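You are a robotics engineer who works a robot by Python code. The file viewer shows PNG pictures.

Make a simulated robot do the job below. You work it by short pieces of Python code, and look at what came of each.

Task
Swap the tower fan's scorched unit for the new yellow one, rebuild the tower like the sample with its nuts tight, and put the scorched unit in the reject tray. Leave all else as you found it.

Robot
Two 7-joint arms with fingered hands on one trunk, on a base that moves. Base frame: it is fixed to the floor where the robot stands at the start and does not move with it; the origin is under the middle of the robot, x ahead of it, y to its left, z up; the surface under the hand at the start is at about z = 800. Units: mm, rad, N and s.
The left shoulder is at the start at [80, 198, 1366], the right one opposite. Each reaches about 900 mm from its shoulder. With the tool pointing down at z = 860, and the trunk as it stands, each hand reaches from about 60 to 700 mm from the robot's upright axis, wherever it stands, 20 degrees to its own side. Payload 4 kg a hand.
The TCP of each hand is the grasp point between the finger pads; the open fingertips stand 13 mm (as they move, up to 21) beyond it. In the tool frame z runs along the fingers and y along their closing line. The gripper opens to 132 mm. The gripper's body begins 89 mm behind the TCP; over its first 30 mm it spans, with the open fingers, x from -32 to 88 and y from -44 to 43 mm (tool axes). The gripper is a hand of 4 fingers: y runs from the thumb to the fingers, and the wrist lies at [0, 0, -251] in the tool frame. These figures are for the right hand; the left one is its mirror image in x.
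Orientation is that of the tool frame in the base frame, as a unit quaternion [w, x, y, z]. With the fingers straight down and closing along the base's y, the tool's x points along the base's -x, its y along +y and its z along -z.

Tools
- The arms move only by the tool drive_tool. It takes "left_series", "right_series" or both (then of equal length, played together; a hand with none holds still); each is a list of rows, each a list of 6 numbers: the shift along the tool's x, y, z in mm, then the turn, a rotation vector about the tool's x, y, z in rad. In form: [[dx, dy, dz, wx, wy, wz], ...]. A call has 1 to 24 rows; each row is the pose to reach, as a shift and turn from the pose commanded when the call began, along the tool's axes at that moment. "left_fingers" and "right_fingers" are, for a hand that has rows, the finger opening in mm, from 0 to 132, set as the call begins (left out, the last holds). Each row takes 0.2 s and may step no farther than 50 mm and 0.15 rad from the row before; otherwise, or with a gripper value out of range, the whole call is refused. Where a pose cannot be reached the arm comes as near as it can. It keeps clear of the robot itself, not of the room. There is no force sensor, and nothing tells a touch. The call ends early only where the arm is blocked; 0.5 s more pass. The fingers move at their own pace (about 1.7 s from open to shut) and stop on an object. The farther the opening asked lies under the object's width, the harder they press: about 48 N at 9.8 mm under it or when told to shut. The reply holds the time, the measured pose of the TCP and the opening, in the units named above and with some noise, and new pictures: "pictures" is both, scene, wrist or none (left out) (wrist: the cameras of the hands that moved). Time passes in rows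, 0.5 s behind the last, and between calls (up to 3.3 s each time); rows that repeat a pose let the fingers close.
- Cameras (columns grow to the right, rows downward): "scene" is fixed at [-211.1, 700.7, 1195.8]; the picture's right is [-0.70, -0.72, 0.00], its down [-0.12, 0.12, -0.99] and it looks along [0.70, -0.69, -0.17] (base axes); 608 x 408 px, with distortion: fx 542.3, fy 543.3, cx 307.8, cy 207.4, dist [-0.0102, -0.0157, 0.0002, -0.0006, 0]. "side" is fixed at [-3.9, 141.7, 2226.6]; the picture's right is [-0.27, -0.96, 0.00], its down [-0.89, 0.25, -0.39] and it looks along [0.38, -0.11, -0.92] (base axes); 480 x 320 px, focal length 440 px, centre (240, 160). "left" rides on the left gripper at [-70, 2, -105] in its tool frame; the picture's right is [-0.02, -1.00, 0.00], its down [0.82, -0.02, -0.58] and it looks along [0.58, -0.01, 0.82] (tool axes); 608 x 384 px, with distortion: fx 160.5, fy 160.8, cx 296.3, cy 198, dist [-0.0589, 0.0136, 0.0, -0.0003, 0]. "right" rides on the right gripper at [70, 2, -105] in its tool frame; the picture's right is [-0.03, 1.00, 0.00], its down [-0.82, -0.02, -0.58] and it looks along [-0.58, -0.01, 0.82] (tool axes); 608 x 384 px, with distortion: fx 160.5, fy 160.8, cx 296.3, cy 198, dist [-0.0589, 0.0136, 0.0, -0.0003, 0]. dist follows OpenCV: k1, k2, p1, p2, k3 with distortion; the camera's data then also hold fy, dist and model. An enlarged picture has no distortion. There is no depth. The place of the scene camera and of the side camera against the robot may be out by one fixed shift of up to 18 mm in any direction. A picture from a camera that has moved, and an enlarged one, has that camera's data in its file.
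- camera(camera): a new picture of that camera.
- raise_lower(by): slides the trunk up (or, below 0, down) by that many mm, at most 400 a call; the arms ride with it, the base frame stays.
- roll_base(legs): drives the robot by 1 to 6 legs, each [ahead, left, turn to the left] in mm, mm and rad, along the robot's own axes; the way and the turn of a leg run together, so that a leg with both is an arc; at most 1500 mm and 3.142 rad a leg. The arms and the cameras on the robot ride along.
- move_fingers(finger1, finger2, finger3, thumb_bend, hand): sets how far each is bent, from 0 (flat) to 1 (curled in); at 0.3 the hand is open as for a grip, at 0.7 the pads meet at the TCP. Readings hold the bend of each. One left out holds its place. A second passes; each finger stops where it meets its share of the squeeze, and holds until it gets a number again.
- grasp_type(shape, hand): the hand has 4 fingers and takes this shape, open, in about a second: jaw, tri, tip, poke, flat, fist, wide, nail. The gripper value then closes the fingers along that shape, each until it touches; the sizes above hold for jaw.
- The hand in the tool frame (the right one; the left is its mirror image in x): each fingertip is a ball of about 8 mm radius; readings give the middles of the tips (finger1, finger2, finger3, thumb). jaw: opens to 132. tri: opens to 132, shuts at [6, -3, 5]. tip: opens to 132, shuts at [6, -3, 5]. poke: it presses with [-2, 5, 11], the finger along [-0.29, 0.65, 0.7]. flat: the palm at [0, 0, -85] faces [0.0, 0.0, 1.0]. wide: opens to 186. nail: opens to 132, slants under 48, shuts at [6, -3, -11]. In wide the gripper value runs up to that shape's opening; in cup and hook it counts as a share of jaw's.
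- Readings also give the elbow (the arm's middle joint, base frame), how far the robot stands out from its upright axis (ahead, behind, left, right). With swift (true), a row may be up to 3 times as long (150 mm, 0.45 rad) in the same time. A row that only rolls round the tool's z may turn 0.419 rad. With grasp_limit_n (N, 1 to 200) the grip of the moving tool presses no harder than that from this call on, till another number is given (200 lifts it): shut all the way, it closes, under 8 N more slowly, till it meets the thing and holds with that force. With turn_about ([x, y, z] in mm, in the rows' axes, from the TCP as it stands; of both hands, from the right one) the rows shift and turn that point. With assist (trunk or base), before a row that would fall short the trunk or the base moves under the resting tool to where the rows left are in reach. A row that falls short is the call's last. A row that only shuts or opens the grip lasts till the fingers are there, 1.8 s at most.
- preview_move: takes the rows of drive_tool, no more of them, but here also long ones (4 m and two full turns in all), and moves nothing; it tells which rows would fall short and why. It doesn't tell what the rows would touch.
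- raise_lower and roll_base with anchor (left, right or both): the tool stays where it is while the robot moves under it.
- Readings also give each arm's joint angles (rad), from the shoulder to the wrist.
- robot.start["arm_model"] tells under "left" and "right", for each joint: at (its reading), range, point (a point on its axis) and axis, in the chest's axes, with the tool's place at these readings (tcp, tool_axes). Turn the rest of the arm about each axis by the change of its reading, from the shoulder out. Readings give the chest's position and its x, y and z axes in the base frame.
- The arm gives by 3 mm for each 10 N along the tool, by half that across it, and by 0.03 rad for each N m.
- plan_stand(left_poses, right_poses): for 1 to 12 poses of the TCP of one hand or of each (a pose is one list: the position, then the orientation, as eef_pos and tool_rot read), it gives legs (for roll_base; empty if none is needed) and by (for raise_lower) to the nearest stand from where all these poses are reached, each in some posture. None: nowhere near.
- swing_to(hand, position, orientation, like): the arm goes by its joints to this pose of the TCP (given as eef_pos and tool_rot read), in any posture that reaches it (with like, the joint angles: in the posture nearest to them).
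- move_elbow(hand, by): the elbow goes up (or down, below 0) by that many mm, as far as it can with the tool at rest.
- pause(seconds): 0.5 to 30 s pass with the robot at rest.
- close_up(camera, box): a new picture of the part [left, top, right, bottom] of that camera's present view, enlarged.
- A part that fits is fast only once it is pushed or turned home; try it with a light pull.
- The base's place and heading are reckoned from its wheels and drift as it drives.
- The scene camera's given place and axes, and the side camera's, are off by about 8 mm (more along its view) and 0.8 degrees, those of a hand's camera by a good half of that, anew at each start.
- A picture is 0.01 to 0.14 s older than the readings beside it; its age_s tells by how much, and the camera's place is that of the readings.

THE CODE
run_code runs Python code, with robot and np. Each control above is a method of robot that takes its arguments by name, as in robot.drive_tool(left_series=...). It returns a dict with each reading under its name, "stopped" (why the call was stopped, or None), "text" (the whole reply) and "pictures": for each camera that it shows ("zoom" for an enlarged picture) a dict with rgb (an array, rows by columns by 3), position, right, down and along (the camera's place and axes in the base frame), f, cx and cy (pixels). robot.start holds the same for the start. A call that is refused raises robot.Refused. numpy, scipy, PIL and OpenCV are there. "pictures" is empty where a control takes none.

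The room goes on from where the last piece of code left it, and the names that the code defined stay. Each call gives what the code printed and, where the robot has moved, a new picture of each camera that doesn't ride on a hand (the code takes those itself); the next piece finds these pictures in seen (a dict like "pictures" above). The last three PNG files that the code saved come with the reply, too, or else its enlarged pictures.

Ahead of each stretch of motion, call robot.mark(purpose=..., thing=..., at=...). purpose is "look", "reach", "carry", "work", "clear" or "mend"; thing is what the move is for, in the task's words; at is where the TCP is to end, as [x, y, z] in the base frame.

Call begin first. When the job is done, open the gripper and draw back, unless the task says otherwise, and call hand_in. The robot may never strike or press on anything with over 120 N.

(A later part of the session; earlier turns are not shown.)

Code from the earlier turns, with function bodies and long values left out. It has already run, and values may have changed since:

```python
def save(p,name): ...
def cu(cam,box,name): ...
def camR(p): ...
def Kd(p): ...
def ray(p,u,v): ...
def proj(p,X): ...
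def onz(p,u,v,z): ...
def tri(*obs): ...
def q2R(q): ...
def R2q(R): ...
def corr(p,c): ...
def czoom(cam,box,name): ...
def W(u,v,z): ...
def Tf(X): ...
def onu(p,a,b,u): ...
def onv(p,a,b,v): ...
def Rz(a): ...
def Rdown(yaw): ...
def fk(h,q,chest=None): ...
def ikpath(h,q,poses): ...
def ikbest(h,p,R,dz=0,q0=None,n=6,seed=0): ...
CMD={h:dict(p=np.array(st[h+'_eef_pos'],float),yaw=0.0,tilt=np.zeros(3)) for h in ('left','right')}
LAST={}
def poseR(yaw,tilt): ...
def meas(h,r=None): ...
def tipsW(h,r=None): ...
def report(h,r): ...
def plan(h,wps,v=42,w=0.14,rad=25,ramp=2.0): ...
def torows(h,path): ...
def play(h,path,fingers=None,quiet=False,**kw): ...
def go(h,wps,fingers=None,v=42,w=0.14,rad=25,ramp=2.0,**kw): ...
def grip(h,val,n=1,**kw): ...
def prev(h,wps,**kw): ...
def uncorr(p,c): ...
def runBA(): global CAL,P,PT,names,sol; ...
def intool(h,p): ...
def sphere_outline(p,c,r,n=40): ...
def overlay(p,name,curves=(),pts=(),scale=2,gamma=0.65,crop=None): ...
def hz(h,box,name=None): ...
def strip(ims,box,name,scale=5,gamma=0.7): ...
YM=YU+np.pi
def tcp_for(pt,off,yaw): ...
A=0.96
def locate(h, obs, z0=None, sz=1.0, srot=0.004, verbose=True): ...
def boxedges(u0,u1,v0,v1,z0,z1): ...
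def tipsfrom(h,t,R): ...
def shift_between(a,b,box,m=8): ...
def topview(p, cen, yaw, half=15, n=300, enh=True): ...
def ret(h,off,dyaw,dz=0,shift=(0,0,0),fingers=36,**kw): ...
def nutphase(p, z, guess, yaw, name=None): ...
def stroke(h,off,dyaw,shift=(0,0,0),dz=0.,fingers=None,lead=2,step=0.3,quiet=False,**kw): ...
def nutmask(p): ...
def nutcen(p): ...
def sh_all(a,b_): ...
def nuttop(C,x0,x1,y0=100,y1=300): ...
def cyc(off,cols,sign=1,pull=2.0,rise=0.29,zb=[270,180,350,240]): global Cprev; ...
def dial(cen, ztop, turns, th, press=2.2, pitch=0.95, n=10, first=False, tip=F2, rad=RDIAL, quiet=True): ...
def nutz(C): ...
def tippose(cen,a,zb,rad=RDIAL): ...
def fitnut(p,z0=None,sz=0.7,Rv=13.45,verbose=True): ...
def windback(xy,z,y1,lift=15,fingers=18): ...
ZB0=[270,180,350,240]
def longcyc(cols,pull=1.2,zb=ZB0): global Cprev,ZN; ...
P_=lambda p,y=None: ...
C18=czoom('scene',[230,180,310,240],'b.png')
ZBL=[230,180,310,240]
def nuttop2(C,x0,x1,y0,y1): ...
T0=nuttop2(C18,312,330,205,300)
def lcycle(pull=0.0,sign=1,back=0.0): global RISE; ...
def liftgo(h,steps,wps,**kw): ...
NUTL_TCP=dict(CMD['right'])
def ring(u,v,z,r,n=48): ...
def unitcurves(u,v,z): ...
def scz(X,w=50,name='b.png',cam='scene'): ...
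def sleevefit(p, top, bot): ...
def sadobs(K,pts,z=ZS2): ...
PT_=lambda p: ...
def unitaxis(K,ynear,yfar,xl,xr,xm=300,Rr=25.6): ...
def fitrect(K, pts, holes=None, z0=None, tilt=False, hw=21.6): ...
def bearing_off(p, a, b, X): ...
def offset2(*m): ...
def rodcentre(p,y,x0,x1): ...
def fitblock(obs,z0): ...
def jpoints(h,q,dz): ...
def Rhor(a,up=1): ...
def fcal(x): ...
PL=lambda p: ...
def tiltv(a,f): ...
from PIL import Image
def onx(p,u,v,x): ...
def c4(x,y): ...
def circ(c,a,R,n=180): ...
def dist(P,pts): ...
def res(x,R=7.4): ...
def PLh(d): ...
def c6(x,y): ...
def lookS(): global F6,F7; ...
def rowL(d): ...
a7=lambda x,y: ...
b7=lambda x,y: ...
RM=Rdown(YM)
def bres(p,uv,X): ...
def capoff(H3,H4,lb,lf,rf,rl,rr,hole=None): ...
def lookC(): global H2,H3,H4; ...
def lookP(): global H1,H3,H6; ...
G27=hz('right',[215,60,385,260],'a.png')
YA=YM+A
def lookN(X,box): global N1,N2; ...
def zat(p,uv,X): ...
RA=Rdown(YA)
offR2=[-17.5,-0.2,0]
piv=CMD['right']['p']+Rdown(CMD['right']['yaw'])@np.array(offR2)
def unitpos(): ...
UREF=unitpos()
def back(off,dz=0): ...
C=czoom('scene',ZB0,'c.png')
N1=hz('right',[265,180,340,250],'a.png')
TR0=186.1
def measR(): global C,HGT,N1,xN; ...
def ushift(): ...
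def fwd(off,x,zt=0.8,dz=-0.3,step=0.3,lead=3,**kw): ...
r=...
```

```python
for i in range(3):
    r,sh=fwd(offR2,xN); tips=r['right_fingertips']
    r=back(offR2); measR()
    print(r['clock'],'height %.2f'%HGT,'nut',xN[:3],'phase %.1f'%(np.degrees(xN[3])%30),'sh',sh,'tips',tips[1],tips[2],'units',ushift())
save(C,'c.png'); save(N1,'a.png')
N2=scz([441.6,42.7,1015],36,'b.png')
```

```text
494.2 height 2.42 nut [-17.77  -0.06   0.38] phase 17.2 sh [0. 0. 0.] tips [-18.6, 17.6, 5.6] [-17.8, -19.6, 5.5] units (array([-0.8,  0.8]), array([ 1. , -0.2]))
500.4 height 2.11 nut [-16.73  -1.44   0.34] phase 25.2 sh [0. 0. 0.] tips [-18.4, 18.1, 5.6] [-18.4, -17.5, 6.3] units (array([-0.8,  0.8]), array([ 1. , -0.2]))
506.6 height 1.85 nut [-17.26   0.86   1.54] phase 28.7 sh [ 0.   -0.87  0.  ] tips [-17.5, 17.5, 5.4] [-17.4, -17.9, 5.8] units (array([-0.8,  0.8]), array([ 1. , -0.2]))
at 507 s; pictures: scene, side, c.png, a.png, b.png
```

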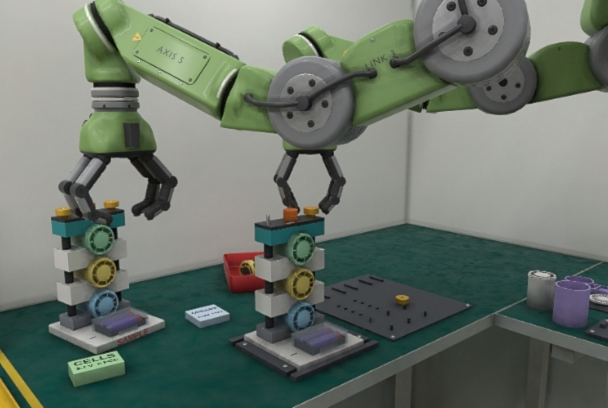

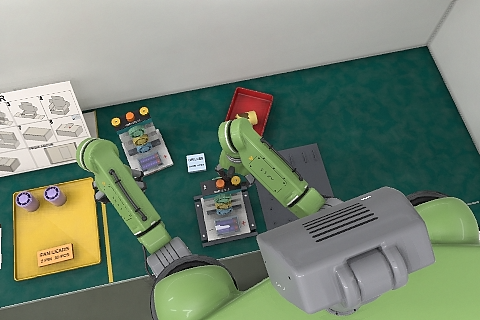

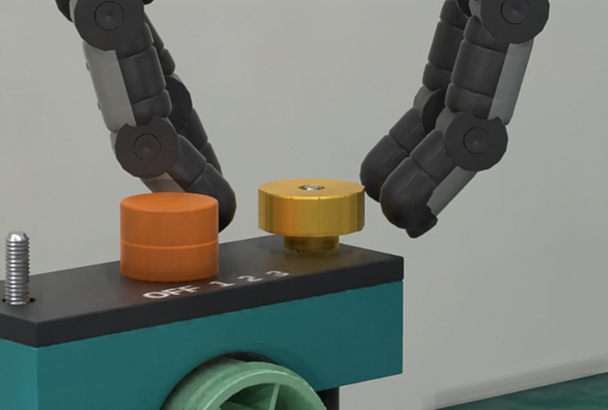

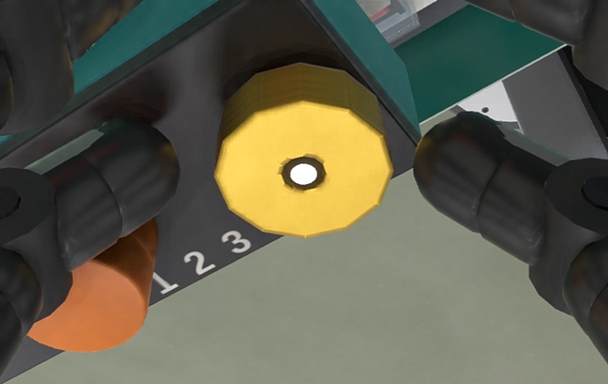

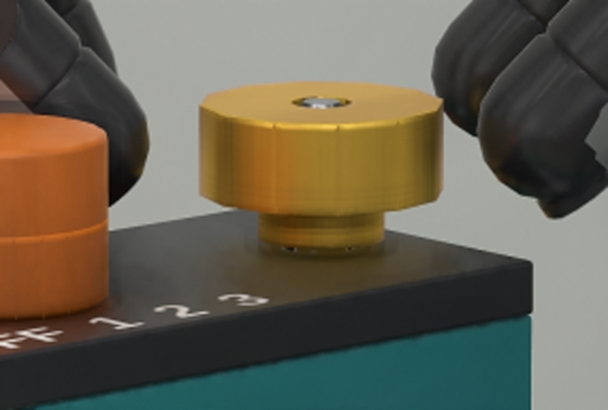

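```python
r,sh=fwd(offR2,xN); r=back(offR2); measR()
print(r['clock'],'height %.2f'%HGT,'nut',xN[:3],'sh',sh,'units',ushift())
r,sh=fwd(offR2,xN); report('right',r)
PIVR=CMD['right']['p']+Rdown(CMD['right']['yaw'])@np.array(offR2); print('pivot',PIVR)
p1=CMD['right']['p'].copy(); y1=CMD['right']['yaw']
hovL=NUTL_TCP['p']+[0,0,22]
w_=[(p1+[0,0,32],y1),(p1+[-8,-70,30],y1+0.3),(hovL+[0,5,70],YM),(hovL,YM)]
prev('right',w_)
robot.mark(purpose='clear',thing='right nut',at=[float(x) for x in p1+[0,0,32]])
r=play('right',[P_(p1,y1),P_(p1,y1),P_(p1+[0,0,3],y1)],fingers=36,quiet=True)
robot.mark(purpose='reach',thing='left nut',at=[float(x) for x in NUTL_TCP['p']])
r=go('right',w_,v=34,rad=25,ramp=2.5)
N1=hz('right',[245,100,365,200],'a.png')
N2=scz([404,-180,825],60,'b.png')
x=fitnut(N1)
C=czoom('scene',ZB0,'c.png'); print('height',(TR0-nuttop(C,284,296))/3.85,ushift())
```

```text
513.5 height 1.60 nut [-17.58  -0.14   0.33] sh [0.   0.74 0.  ] units (array([-0.5,  0.8]), array([ 1.3, -0.2]))
right t=516.8 stop=None pos [ 424.6   34.3 1027.4] T[ -16.07  -54.73 1027.4 ] err [-0.77 -0.25  1.51] roterr(mrad) [-5.77 -1.65  0.73] yaw 0.56 grip 16.1 q [-0.6  -0.22  1.13  1.06  2.08  2.59  0.55] chest z 1433.4
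   tips [[19.0, 15.3, 5.2], [-17.9, 18.1, 3.7], [-17.3, -19.4, 5.7], [17.7, -16.5, 4.7]] bend [0.65, 0.64, 0.63, 0.65]
pivot [ 440.33   43.63 1025.89]
12 every row is in reach
right fingertips at the last pose, as now bent (base frame): [[386.0, -180.0, 837.0], [386.0, -144.0, 837.0], [423.0, -146.0, 836.0], [418.0, -182.0, 837.0]]
right t=522.0 stop=None pos [ 403.2 -162.3  841.6] T[ -26.81 -252.2   841.6 ] err [-0.77  0.73  0.3 ] roterr(mrad) [-1.45 -1.38  0.37] yaw 1.52 grip 36.4 q [-0.11 -0.52  0.96  1.06  2.57  1.81 -0.41] chest z 1433.0
   tips [[18.0, 26.4, 4.8], [-17.7, 26.8, 3.9], [-17.8, -25.0, 4.9], [17.4, -26.6, 4.3]] bend [0.59, 0.59, 0.6, 0.59]
nut top in tool [16.74 -0.65 22.07] phase 15.2 rms 0.05
height 1.3250449740013288 (array([-0.3,  1. ]), array([1.5, 0. ]))
at 522 s; pictures: scene, side, b.png, c.png, u.png
```

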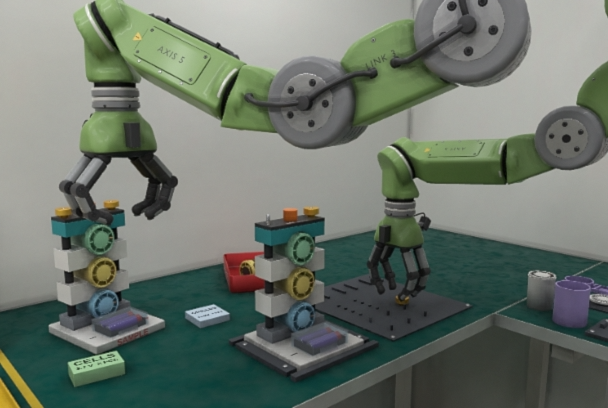

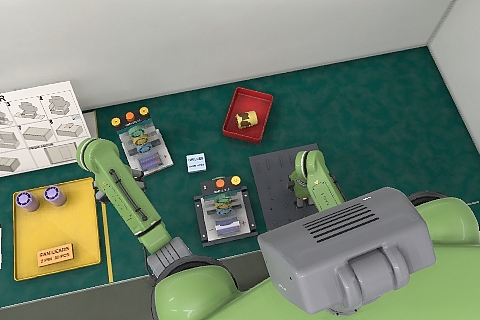

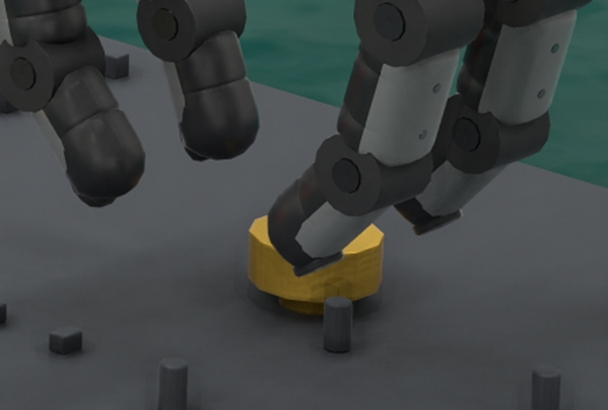

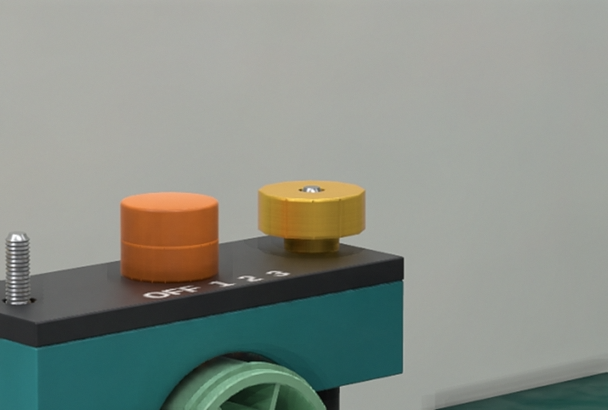

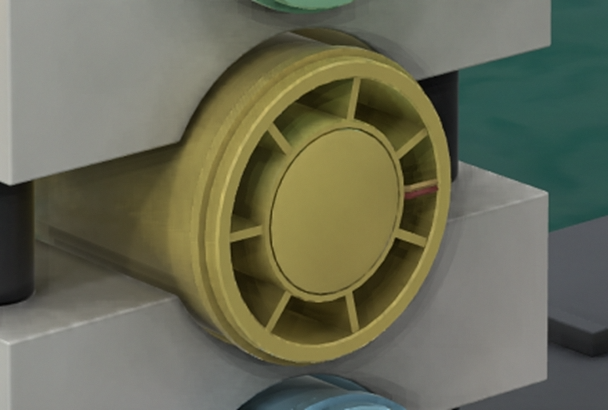

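```python
pb=onz(N2,338,347,803.6); print('peg',pb, zat(N2,(338,301),pb))
print(tipsW('right',LAST['r']))
save(N1,'a.png'); hz('right',[215,60,385,260],'b.png');
```

```text
peg [ 385.22 -165.99  803.6 ] 813.161412312989
[[ 375.88 -178.86  836.79]
 [ 377.39 -143.19  837.64]
 [ 429.13 -145.88  836.71]
 [ 428.83 -181.11  837.36]]
at 522 s; pictures: a.png, b.png
```

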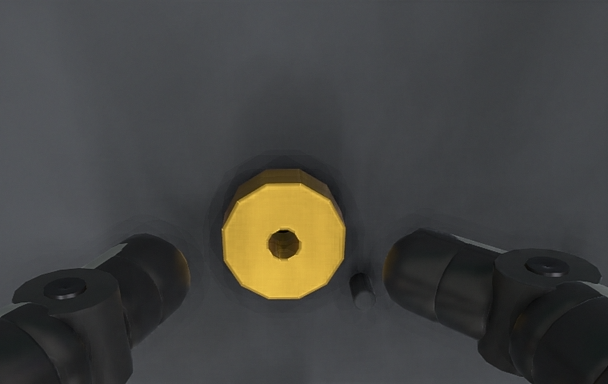

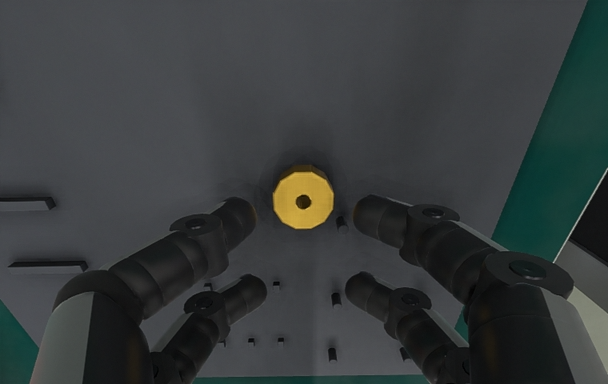

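```python
p1=CMD['right']['p']+RM@np.array([-0.8,-0.6,22.0])
r=go('right',[(p1,YM)],v=7)
N1=hz('right',[245,110,365,210],'a.png')
x=fitnut(N1)
N2=scz([404,-180,820],50,'b.png')
```

```text
right t=523.5 stop=None pos [ 402.9 -162.7  820.2] T[ -27.08 -252.62  820.2 ] err [-1.72 -0.44  0.9 ] roterr(mrad) [-1.45 -1.38  0.37] yaw 1.52 grip 36.4 q [-0.1  -0.48  0.9   1.03  2.61  1.74 -0.38] chest z 1433.0
   tips [[18.0, 26.4, 4.8], [-17.7, 26.8, 3.9], [-17.8, -25.0, 4.9], [17.4, -26.6, 4.3]] bend [0.59, 0.59, 0.6, 0.59]
nut top in tool [17.03 -0.38  0.92] phase 15.4 rms 0.05
at 524 s; pictures: scene, side, a.png, b.png
```

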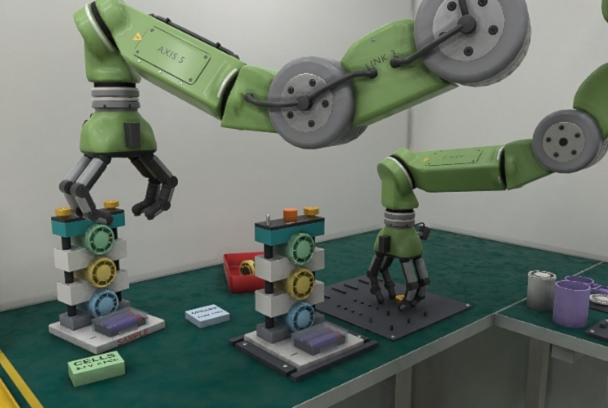

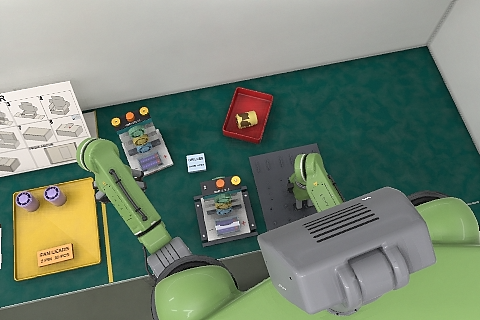

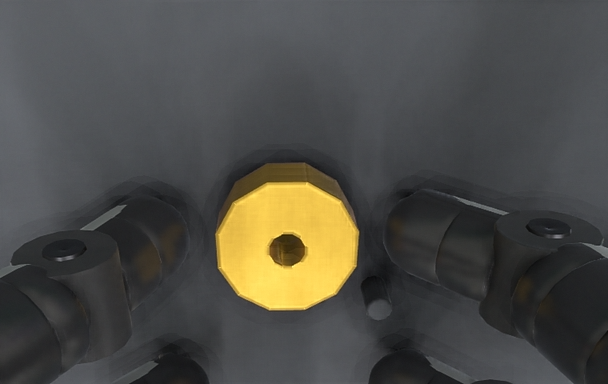

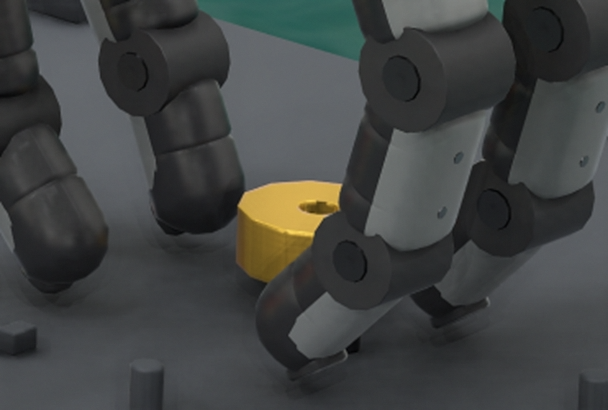

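```python
p1=CMD['right']['p']+RM@np.array([-0.7,0,0])
r=play('right',[P_(p1,YM)]*4,fingers=16,grasp_limit_n=25)
N3=hz('right',[245,110,365,210],'a.png')
N2=scz([404,-180,820],50,'b.png')
```

```text
right t=525.3 stop=None pos [ 403.1 -161.8  819.3] T[ -26.93 -251.71  819.3 ] err [-1.55 -0.24  0.  ] roterr(mrad) [-1.45 -1.38  0.37] yaw 1.52 grip 18.6 q [-0.11 -0.47  0.9   1.03  2.61  1.74 -0.37] chest z 1433.0
   tips [[17.8, 17.8, 5.3], [-18.1, 5.2, -0.7], [-18.0, -5.8, -0.3], [18.0, -17.2, 5.7]] bend [0.64, 0.72, 0.72, 0.64]
at 525 s; pictures: scene, side, a.png, b.png
```

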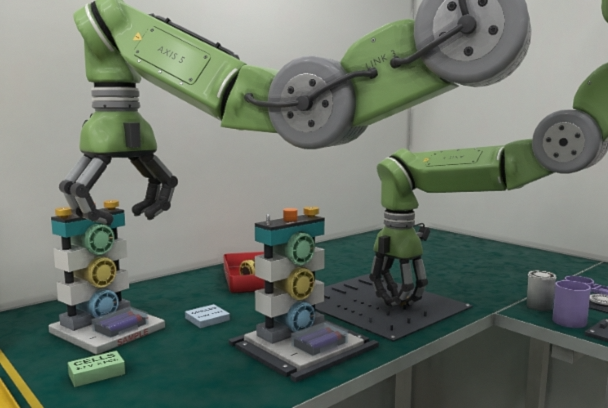

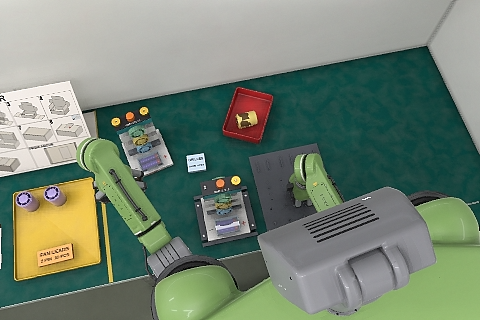

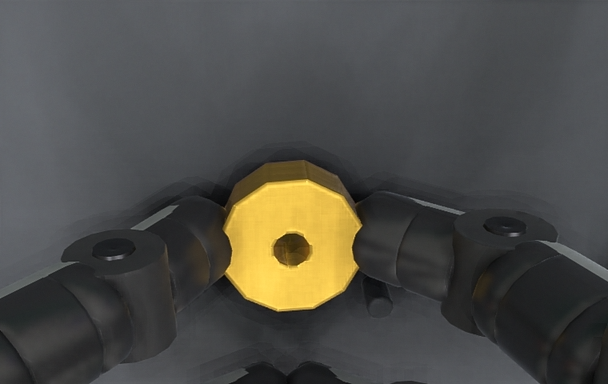

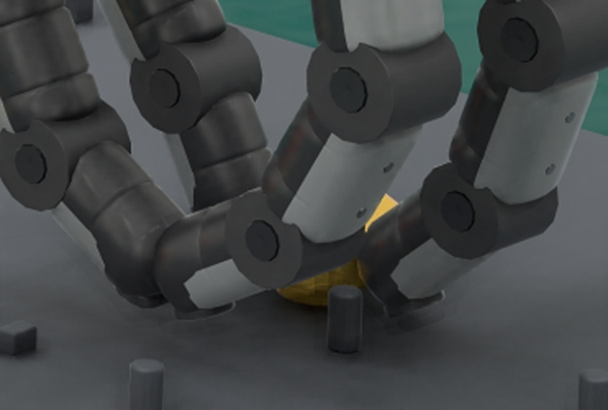

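```python
nh=onz(N3,292,250,0.3); print(nh)
offN=np.array([nh[0],nh[1],0])
hov=tcp_for([445.8,135.2,1045],offN,YA); print(hov)
p1=CMD['right']['p'].copy()
w_=[(p1+[0,0,50],YM),(np.array([405,-60,1035.]),YM+0.45),(np.array([415,70,1066.]),YM+0.85),(hov+[0,0,14],YA),(hov,YA)]
prev('right',w_)
robot.mark(purpose='carry',thing='left nut',at=[float(hov[0]),float(hov[1]),1027.])
r=go('right',w_,v=30,w=0.11,rad=40,ramp=3.5)
XL=W(0,45.9,1027)
lookN(XL,[255,110,345,200])
N4=scz(XL,50,'c.png',cam='side')
```

```text
[17.37  0.58  0.3 ]
[ 432.48  146.37 1045.  ]
14 every row is in reach
right fingertips at the last pose, as now bent (base frame): [[435.0, 121.0, 1041.0], [414.0, 154.0, 1046.0], [421.0, 162.0, 1046.0], [456.0, 149.0, 1041.0]]
right t=529.5 stop=None pos [ 431.2  147.4 1046.4] T[ -15.6    58.56 1046.4 ] err [-1.28  1.03  1.4 ] roterr(mrad) [-6.32  0.07 -3.26] yaw 2.48 grip 18.6 q [-0.78  0.1   1.14  0.63  2.23  2.4  -1.03] chest z 1428.2
   tips [[17.8, 17.8, 5.3], [-18.4, 6.3, 0.5], [-18.7, -5.4, 1.0], [18.0, -17.2, 5.7]] bend [0.64, 0.72, 0.72, 0.64]
at 530 s; pictures: scene, side, a.png, b.png, c.png
```

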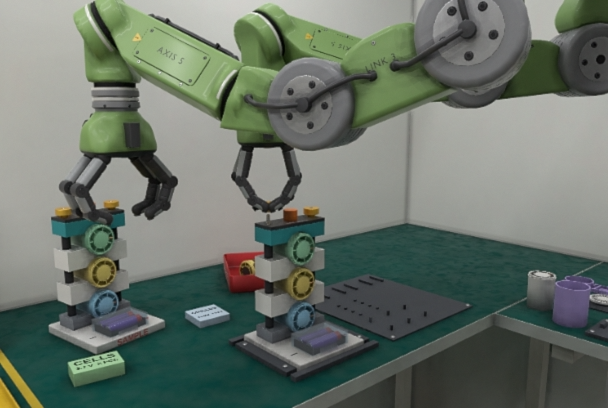

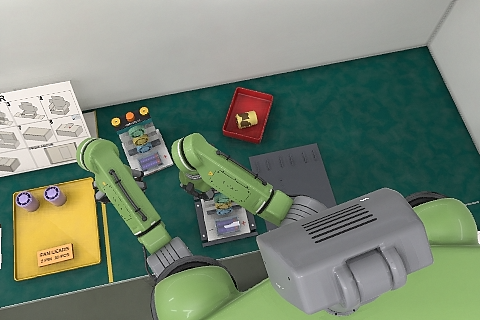

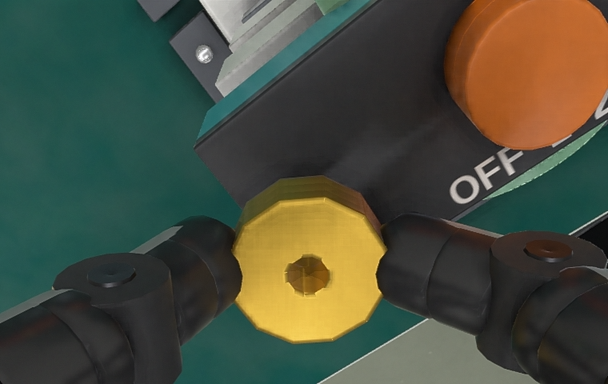

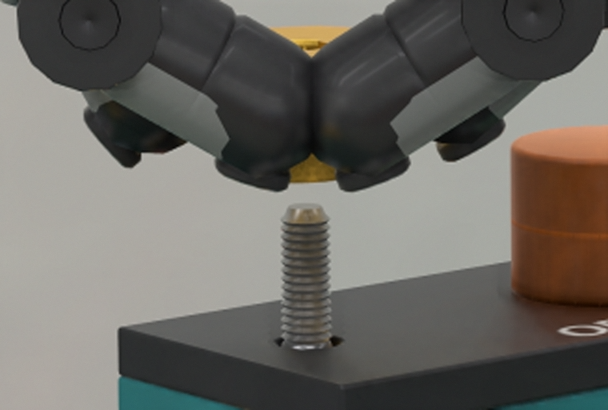

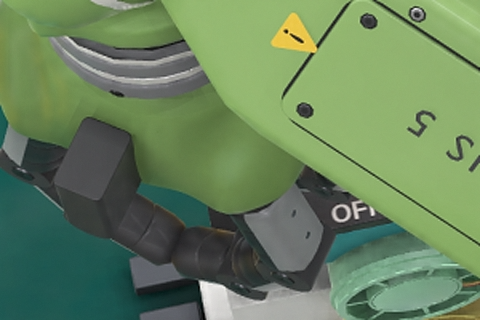

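```python
Image.fromarray(N1['rgb']).crop((180,0,400,230)).resize((1100,1150),Image.LANCZOS).save('a.png')
Image.fromarray(N1['rgb']).crop((420,100,608,240)).resize((1128,840),Image.LANCZOS).save('b.png')
N5=scz(W(0,45.9,1038),30,'c.png')
```

```text
at 530 s; pictures: a.png, b.png, c.png
```

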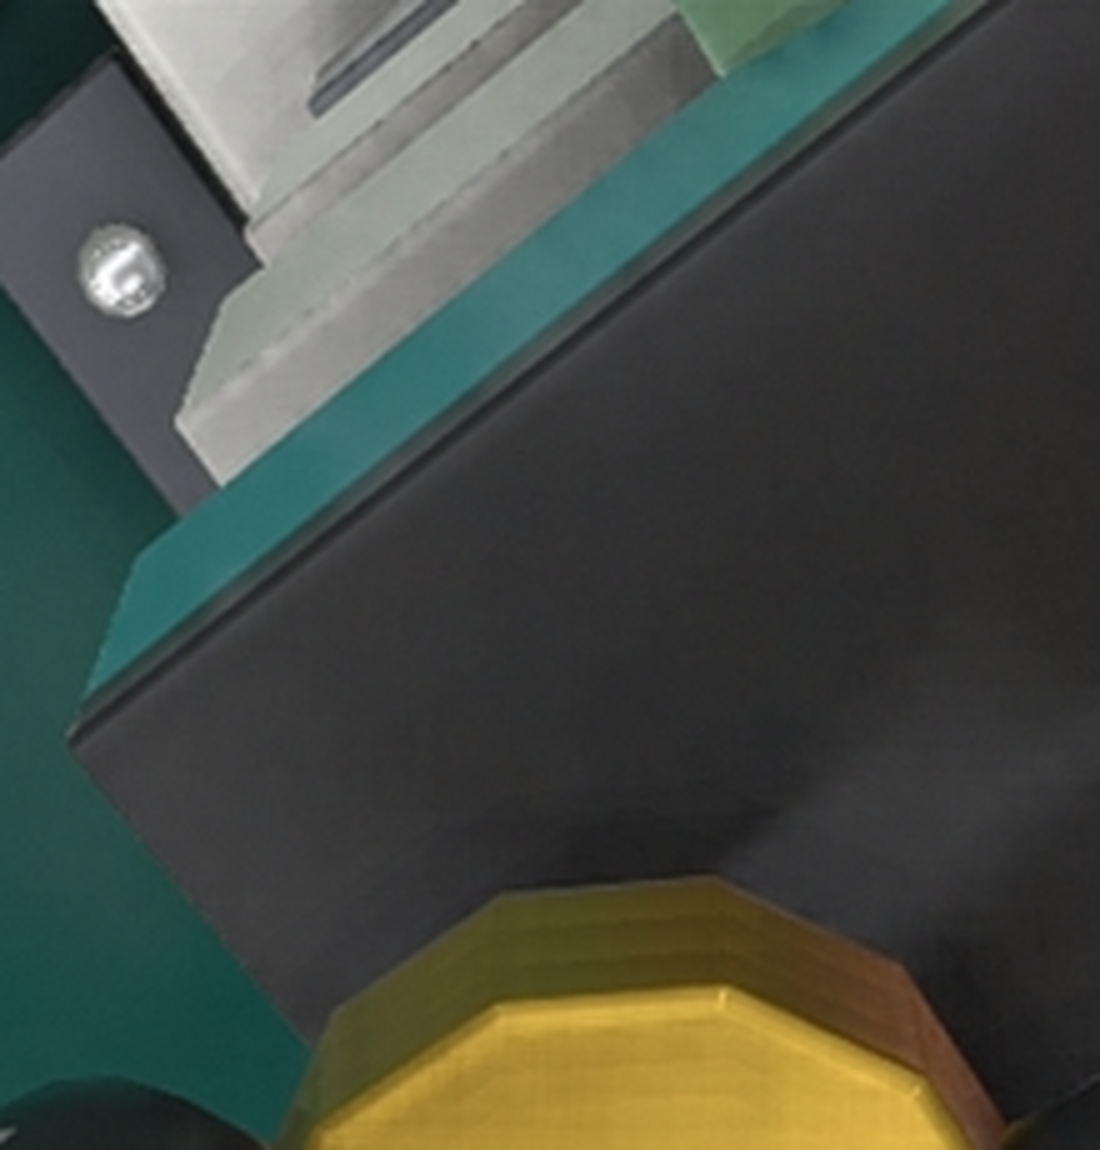

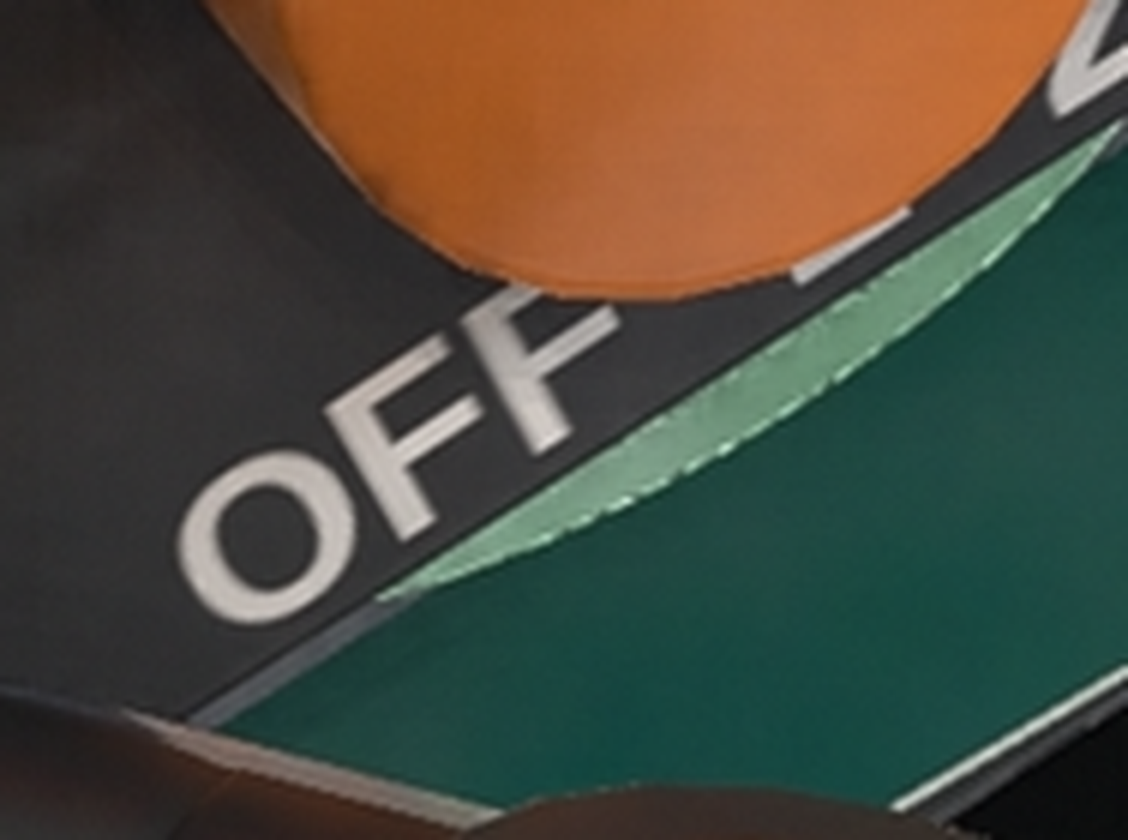

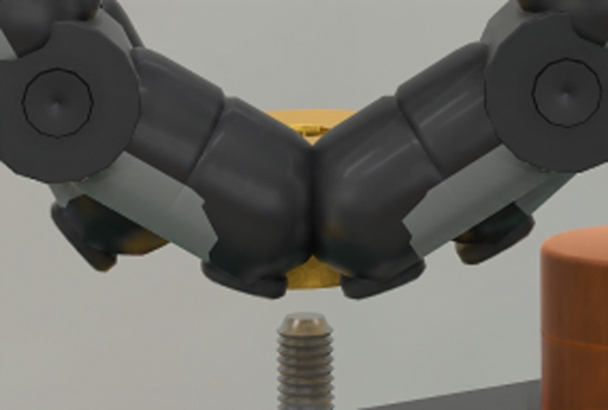

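```python
a5=lambda x,y:(180+x/5-.4,y/5-.4); b6=lambda x,y:(420+x/6-.42,100+y/6-.42)
def platehole(N1,zp,corner,backp,f1,f2,endp):
    c=onz(N1,*corner,zp)[:2]; b=onz(N1,*backp,zp)[:2]; F1_=onz(N1,*f1,zp)[:2]; F2_=onz(N1,*f2,zp)[:2]; e=onz(N1,*endp,zp)[:2]
    d=(b-c)/np.linalg.norm(b-c); n=np.array([-d[1],d[0]]); 
    if n@(F1_-c)<0: n=-n
    w1,w2=n@(F1_-c),n@(F2_-c); al=0.5*(d@(e-c))
    return c+d*(11.5+al)+n*w1/2,(w1,w2,al)
zt=zat(N5,(305,131),XL); print('nut top',zt,'neck bottom front',zat(N5,(310,289),XL-[5,-5,0]),'tip',zat(N5,(305,316),XL),'plate',zat(N2,(309,343),XL))
for z0 in (0,1):
    zp_=z0+zt-1010.8
    print(z0,'nut',onz(N1,307.5,275,z0),'hole',platehole(N1,zp_,a5(67,738),a5(1000,0),b6(190,722),b6(1120,122),a5(312,1048)))
print('hole vs rod bearing',bearing_off(N2,(309,343),(306.3,335),XL), 'nut vs rod',bearing_off(N5,(305,131),(305,330),XL))
H=onz(G27,304,291,1050-1010.8); print('G27 far hole',H,'tip',onz(G27,305,304.5,1050-1026.55))
```

```text
nut top 1045.9585982317467 neck bottom front 1030.933161754509 tip 1026.7766872411203 plate 1010.4030057844909
0 nut [17.85 -0.27  0.  ] hole (array([17.22, -0.17]), (np.float64(43.62633237246373), np.float64(43.25202742038166), np.float64(-0.08195750031792157)))
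1 nut [17.34 -0.25  1.  ] hole (array([16.79, -0.22]), (np.float64(43.951408212363866), np.float64(43.57431417648631), np.float64(-0.08256819578103373)))
hole vs rod bearing (-0.30590652467504315, array([0.65, 0.76])) nut vs rod (-0.23054134446669908, array([0.65, 0.76]))
G27 far hole [-47.95  -0.34  39.2 ] tip [-44.55  -0.06  23.45]
at 530 s; pictures: none, as the robot has not moved
```

```python
p1=CMD['right']['p'].copy()
r=play('right',[P_(p1+RA@np.array([-0.2,-0.35,k]),YA) for k in (1.2,2.6,3.8,5,6.5,8.2)])
lookN(XL,[255,110,345,200])
```

```text
right t=531.0 stop=None pos [ 431.7  147.9 1037.9] T[ -15.12   59.09 1037.9 ] err [-0.84  1.13  1.1 ] roterr(mrad) [-5.67  1.96 -3.26] yaw 2.48 grip 18.6 q [-0.78  0.1   1.11  0.65  2.25  2.37 -1.01] chest z 1428.2
   tips [[17.5, 18.4, 4.6], [-18.4, 6.3, 0.5], [-18.7, -5.4, 1.0], [18.0, -17.2, 5.7]] bend [0.64, 0.72, 0.72, 0.64]
at 531 s; pictures: scene, side, a.png, b.png
```

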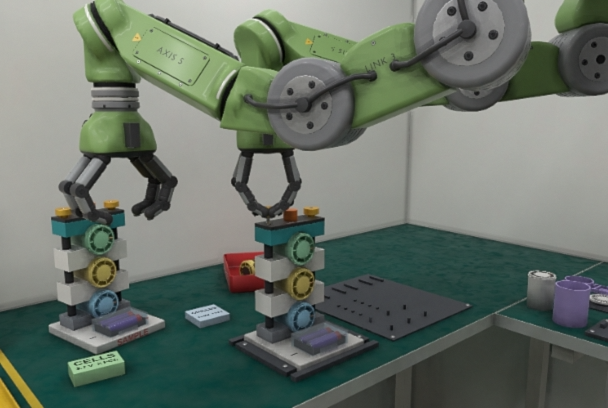

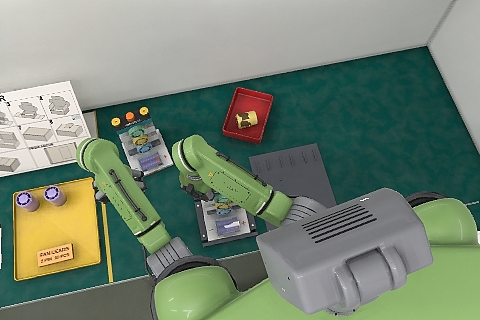

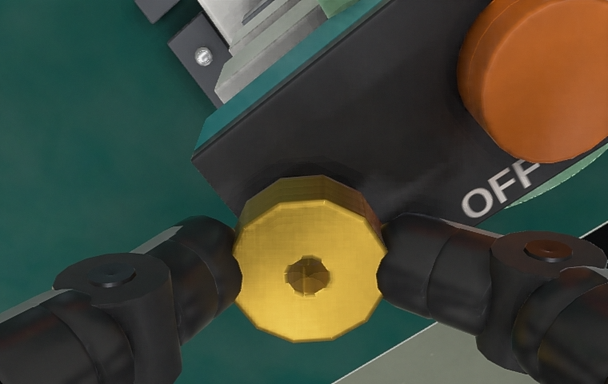

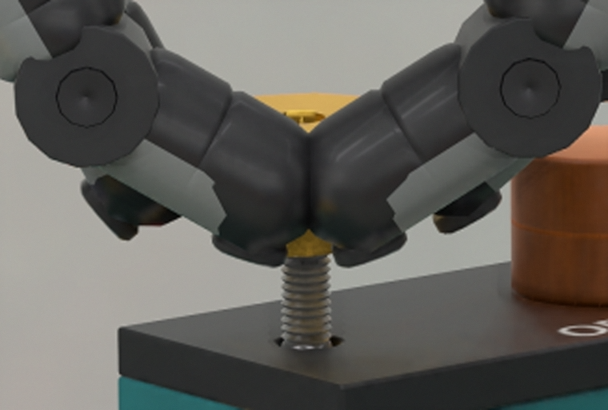

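```python
zt=zat(N2,(305,114),XL); print(zt)
print(platehole(N1,zt-1010.7+0.3,(191.5,159),(385,0),(470,227),(608,141),(238,218)))
p1=CMD['right']['p'].copy(); dz=zt-1028.0
r=play('right',[P_(p1+RA@np.array([0,0,dz*k]),YA) for k in (0.15,0.4,0.65,0.85,1.0)])
lookN(XL,[255,110,345,200])
C=czoom('scene',ZBL,'c.png'); print('nuttop px',nuttop2(C,312,330,205,300),T0)
```

```text
1037.779541684939
(array([17.57,  0.63]), (np.float64(43.89484828706426), np.float64(44.44592373169181), np.float64(-0.2803833716580083)))
right t=532.2 stop=None pos [ 432.1  147.2 1028.5] T[ -14.69   58.41 1028.5 ] err [-0.44  0.43  1.48] roterr(mrad) [-4.44 -0.59 -5.8 ] yaw 2.48 grip 18.6 q [-0.78  0.1   1.08  0.66  2.27  2.34 -0.99] chest z 1428.3
   tips [[18.3, 18.5, 5.1], [-18.4, 6.3, 0.5], [-18.7, -5.4, 1.0], [18.0, -17.2, 5.7]] bend [0.64, 0.72, 0.72, 0.64]
nuttop px 205.0 233.9223683737569
at 532 s; pictures: scene, side, a.png, b.png, c.png
```

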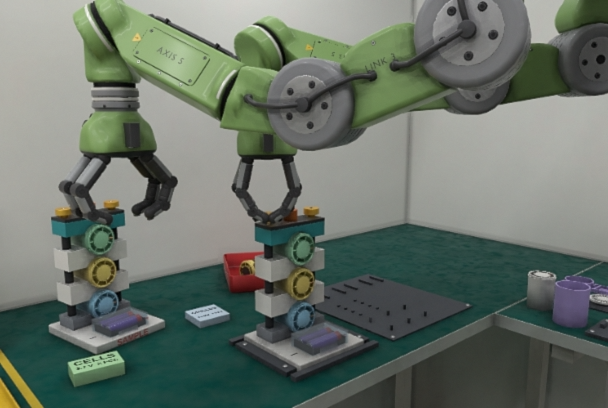

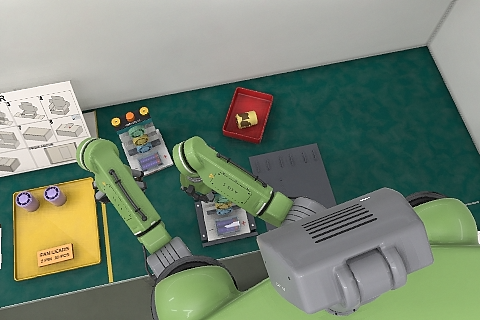

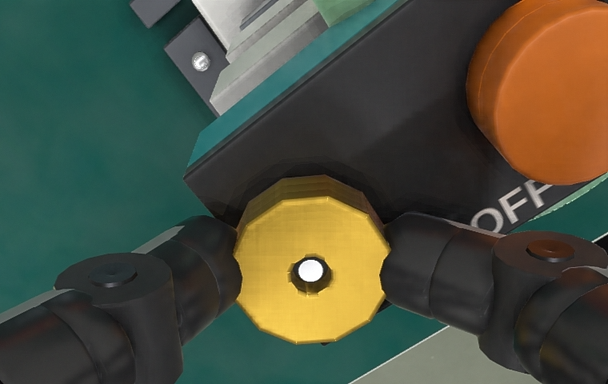

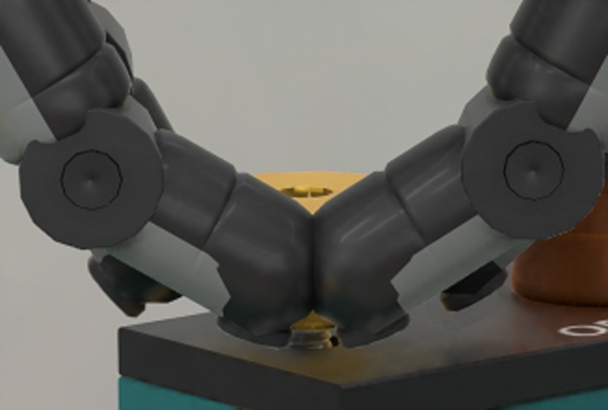

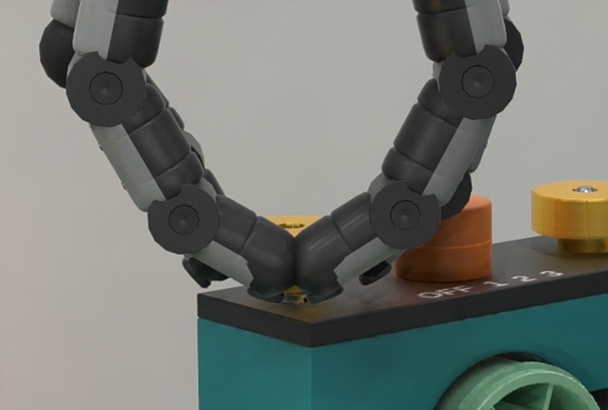

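```python
print(zat(N2,(308,191),XL))
offL2=[17.7,0.2,0]
piv=CMD['right']['p']+Rdown(CMD['right']['yaw'])@np.array(offL2); print('pivot',piv)
robot.mark(purpose='work',thing='left nut',at=[float(x) for x in tcp_for(piv,offL2,YM-A)])
r=stroke('right',offL2,-2*A,dz=-1.0,lead=0,step=0.24)
N3=hz('right',[245,110,365,210],'b.png')
r=back(offL2,dz=0.8)
TL0=T0+1
def measL():
    global C,N1,xN,HGT
    C=czoom('scene',ZBL); HGT=(TL0-nuttop2(C,296,312,205,300))/4.1
    N1=hz('right',[245,110,365,210]); xN=fitnut(N1,verbose=False)
C=czoom('scene',ZBL,'c.png'); print(nuttop2(C,312,330,205,300),nuttop2(C,270,290,205,300))
N1=hz('right',[245,110,365,210],'a.png'); xN=fitnut(N1)
save(C18,'d.png')
```

```text
1028.6066602011817
pivot [ 446.35  135.69 1027.02]
right t=534.4 stop=None pos [ 461.2  144.8 1028.2] T[  14.5    57.59 1028.2 ] err [-0.28 -0.08  2.18] roterr(mrad) [-0.55  1.92  0.18] yaw 0.56 grip 19.7 q [-0.73  0.29  0.72  0.91  2.17  2.48  0.78] chest z 1429.6
   tips [[18.2, 16.6, 4.1], [-18.0, 4.8, -0.6], [-17.3, -5.7, 0.3], [18.6, -17.5, 5.1]] bend [0.65, 0.72, 0.72, 0.63]
218.05627703903366 217.0370370356653
nut top in tool [16.64  0.62  0.15] phase 29.3 rms 0.06
at 538 s; pictures: scene, side, c.png, a.png, d.png
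```

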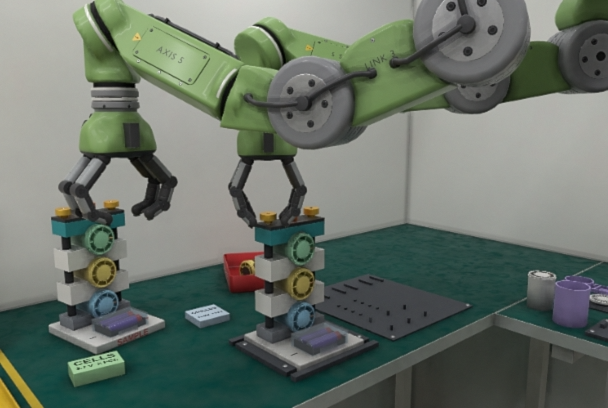

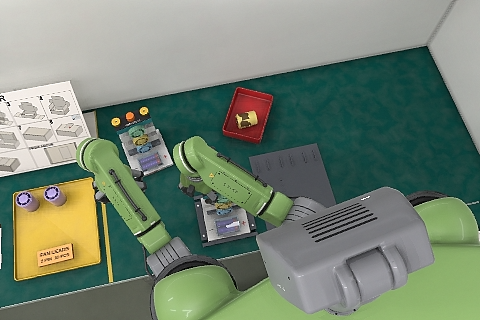

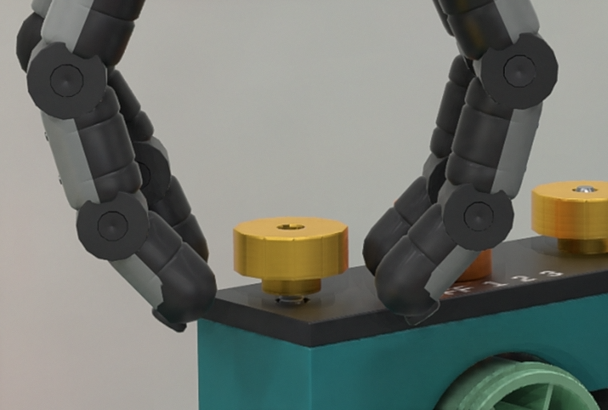

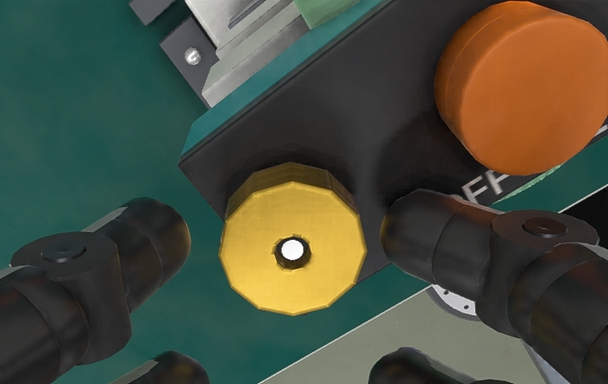

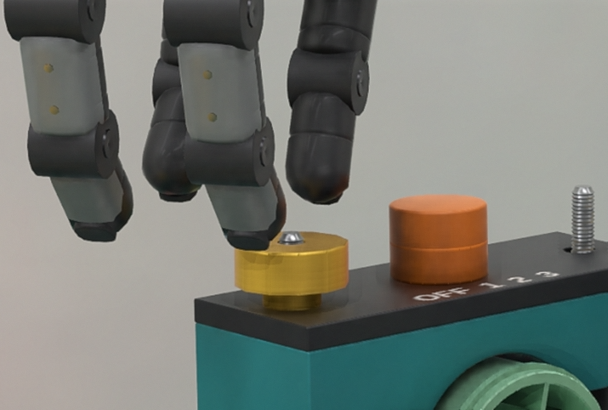

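```python
def measL():
    global C,N1,xN,HGT
    C=czoom('scene',ZBL,'c.png'); HGT=(T0-nuttop2(C,312,330,205,300))/4.1
    N1=hz('right',[245,110,365,210],'a.png'); xN=fitnut(N1,verbose=False)
offL2=[18.0,0.2,0]
def runL(n,**kw):
    for i in range(n):
        r,sh=fwd(offL2,xN,zt=1.0,**kw); tips=r['right_fingertips']
        r=back(offL2); measL()
        print(r['clock'],'height %.2f'%HGT,'nut',xN[:3],'phase %.1f'%(np.degrees(xN[3])%30),'sh',sh,'tips',tips[0],tips[3],'units',ushift())
    save(N1,'a.png'); save(C,'c.png')
runL(4)
```

```text
544.4 height 3.17 nut [15.46  0.62  0.77] phase 17.1 sh [-0.95  0.    0.  ] tips [17.1, 15.8, 4.8] [18.1, -15.2, 4.1] units (array([-1.5,  2.7]), array([0.3, 2. ]))
551.3 height 2.97 nut [18.58 -0.18  0.84] phase 7.5 sh [-1.78  0.    0.  ] tips [17.7, 16.8, 5.1] [17.5, -17.9, 4.6] units (array([-1.5,  2.7]), array([0.3, 2.2]))
557.9 height 2.58 nut [18.07 -0.07  0.49] phase 18.5 sh [0. 0. 0.] tips [17.5, 18.2, 4.8] [17.7, -17.8, 5.3] units (array([-1.2,  2.7]), array([0.7, 2. ]))
564.5 height 2.33 nut [18.76 -0.12  1.39] phase 14.4 sh [0. 0. 0.] tips [17.7, 17.6, 4.2] [19.5, -18.3, 4.9] units (array([-1.2,  2.7]), array([0.8, 2. ]))
at 564 s; pictures: scene, side, u.png, a.png, c.png
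```

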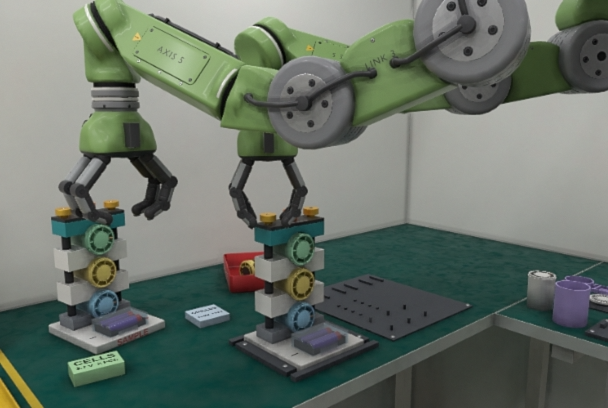

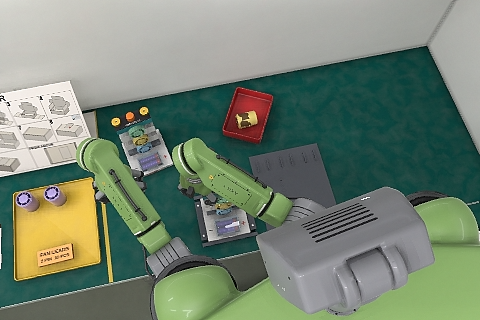

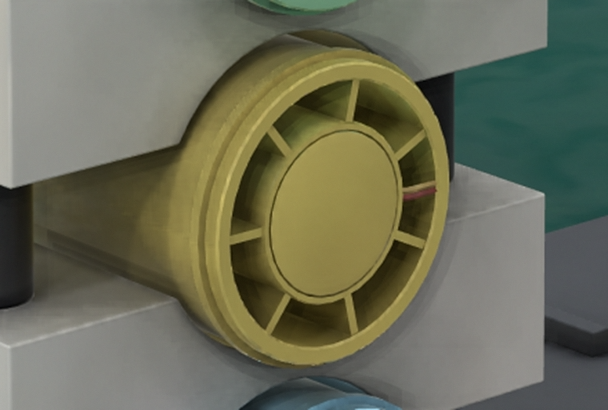

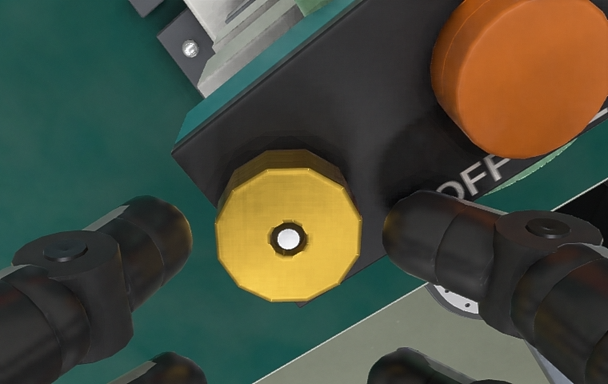

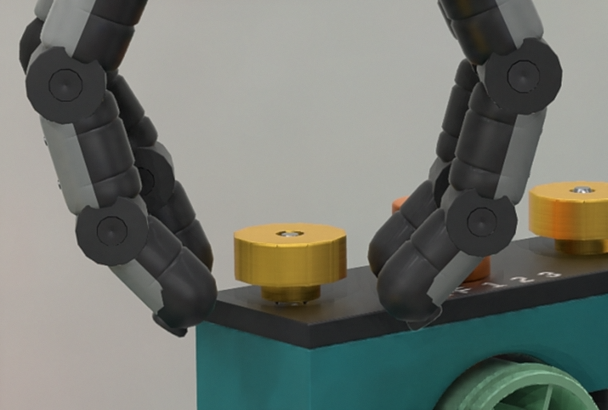

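```python
runL(4)
N2=scz(W(0,45.9,1015),36,'b.png')
```

```text
571.2 height 2.01 nut [18.05  0.32  0.33] phase 1.1 sh [0. 0. 0.] tips [18.0, 17.3, 4.8] [17.9, -17.9, 4.9] units (array([-0.8,  2.7]), array([1., 2.]))
578.0 height 1.68 nut [18.51  0.16 -0.16] phase 19.7 sh [0. 0. 0.] tips [18.5, 18.2, 4.8] [17.9, -18.0, 4.8] units (array([-1.3,  2.5]), array([0.7, 1.8]))
584.9 height 1.41 nut [17.39 -0.6   1.89] phase 9.1 sh [ 0.    0.   -0.81] tips [17.5, 17.3, 4.9] [18.8, -17.4, 5.3] units (array([-1. ,  2.7]), array([1., 2.]))
591.5 height 1.09 nut [18.54  0.35  1.  ] phase 20.3 sh [0. 0. 0.] tips [18.1, 16.8, 4.0] [18.2, -16.6, 3.0] units (array([-0.8,  2.7]), array([1., 2.]))
at 591 s; pictures: scene, side, a.png, c.png, b.png
```

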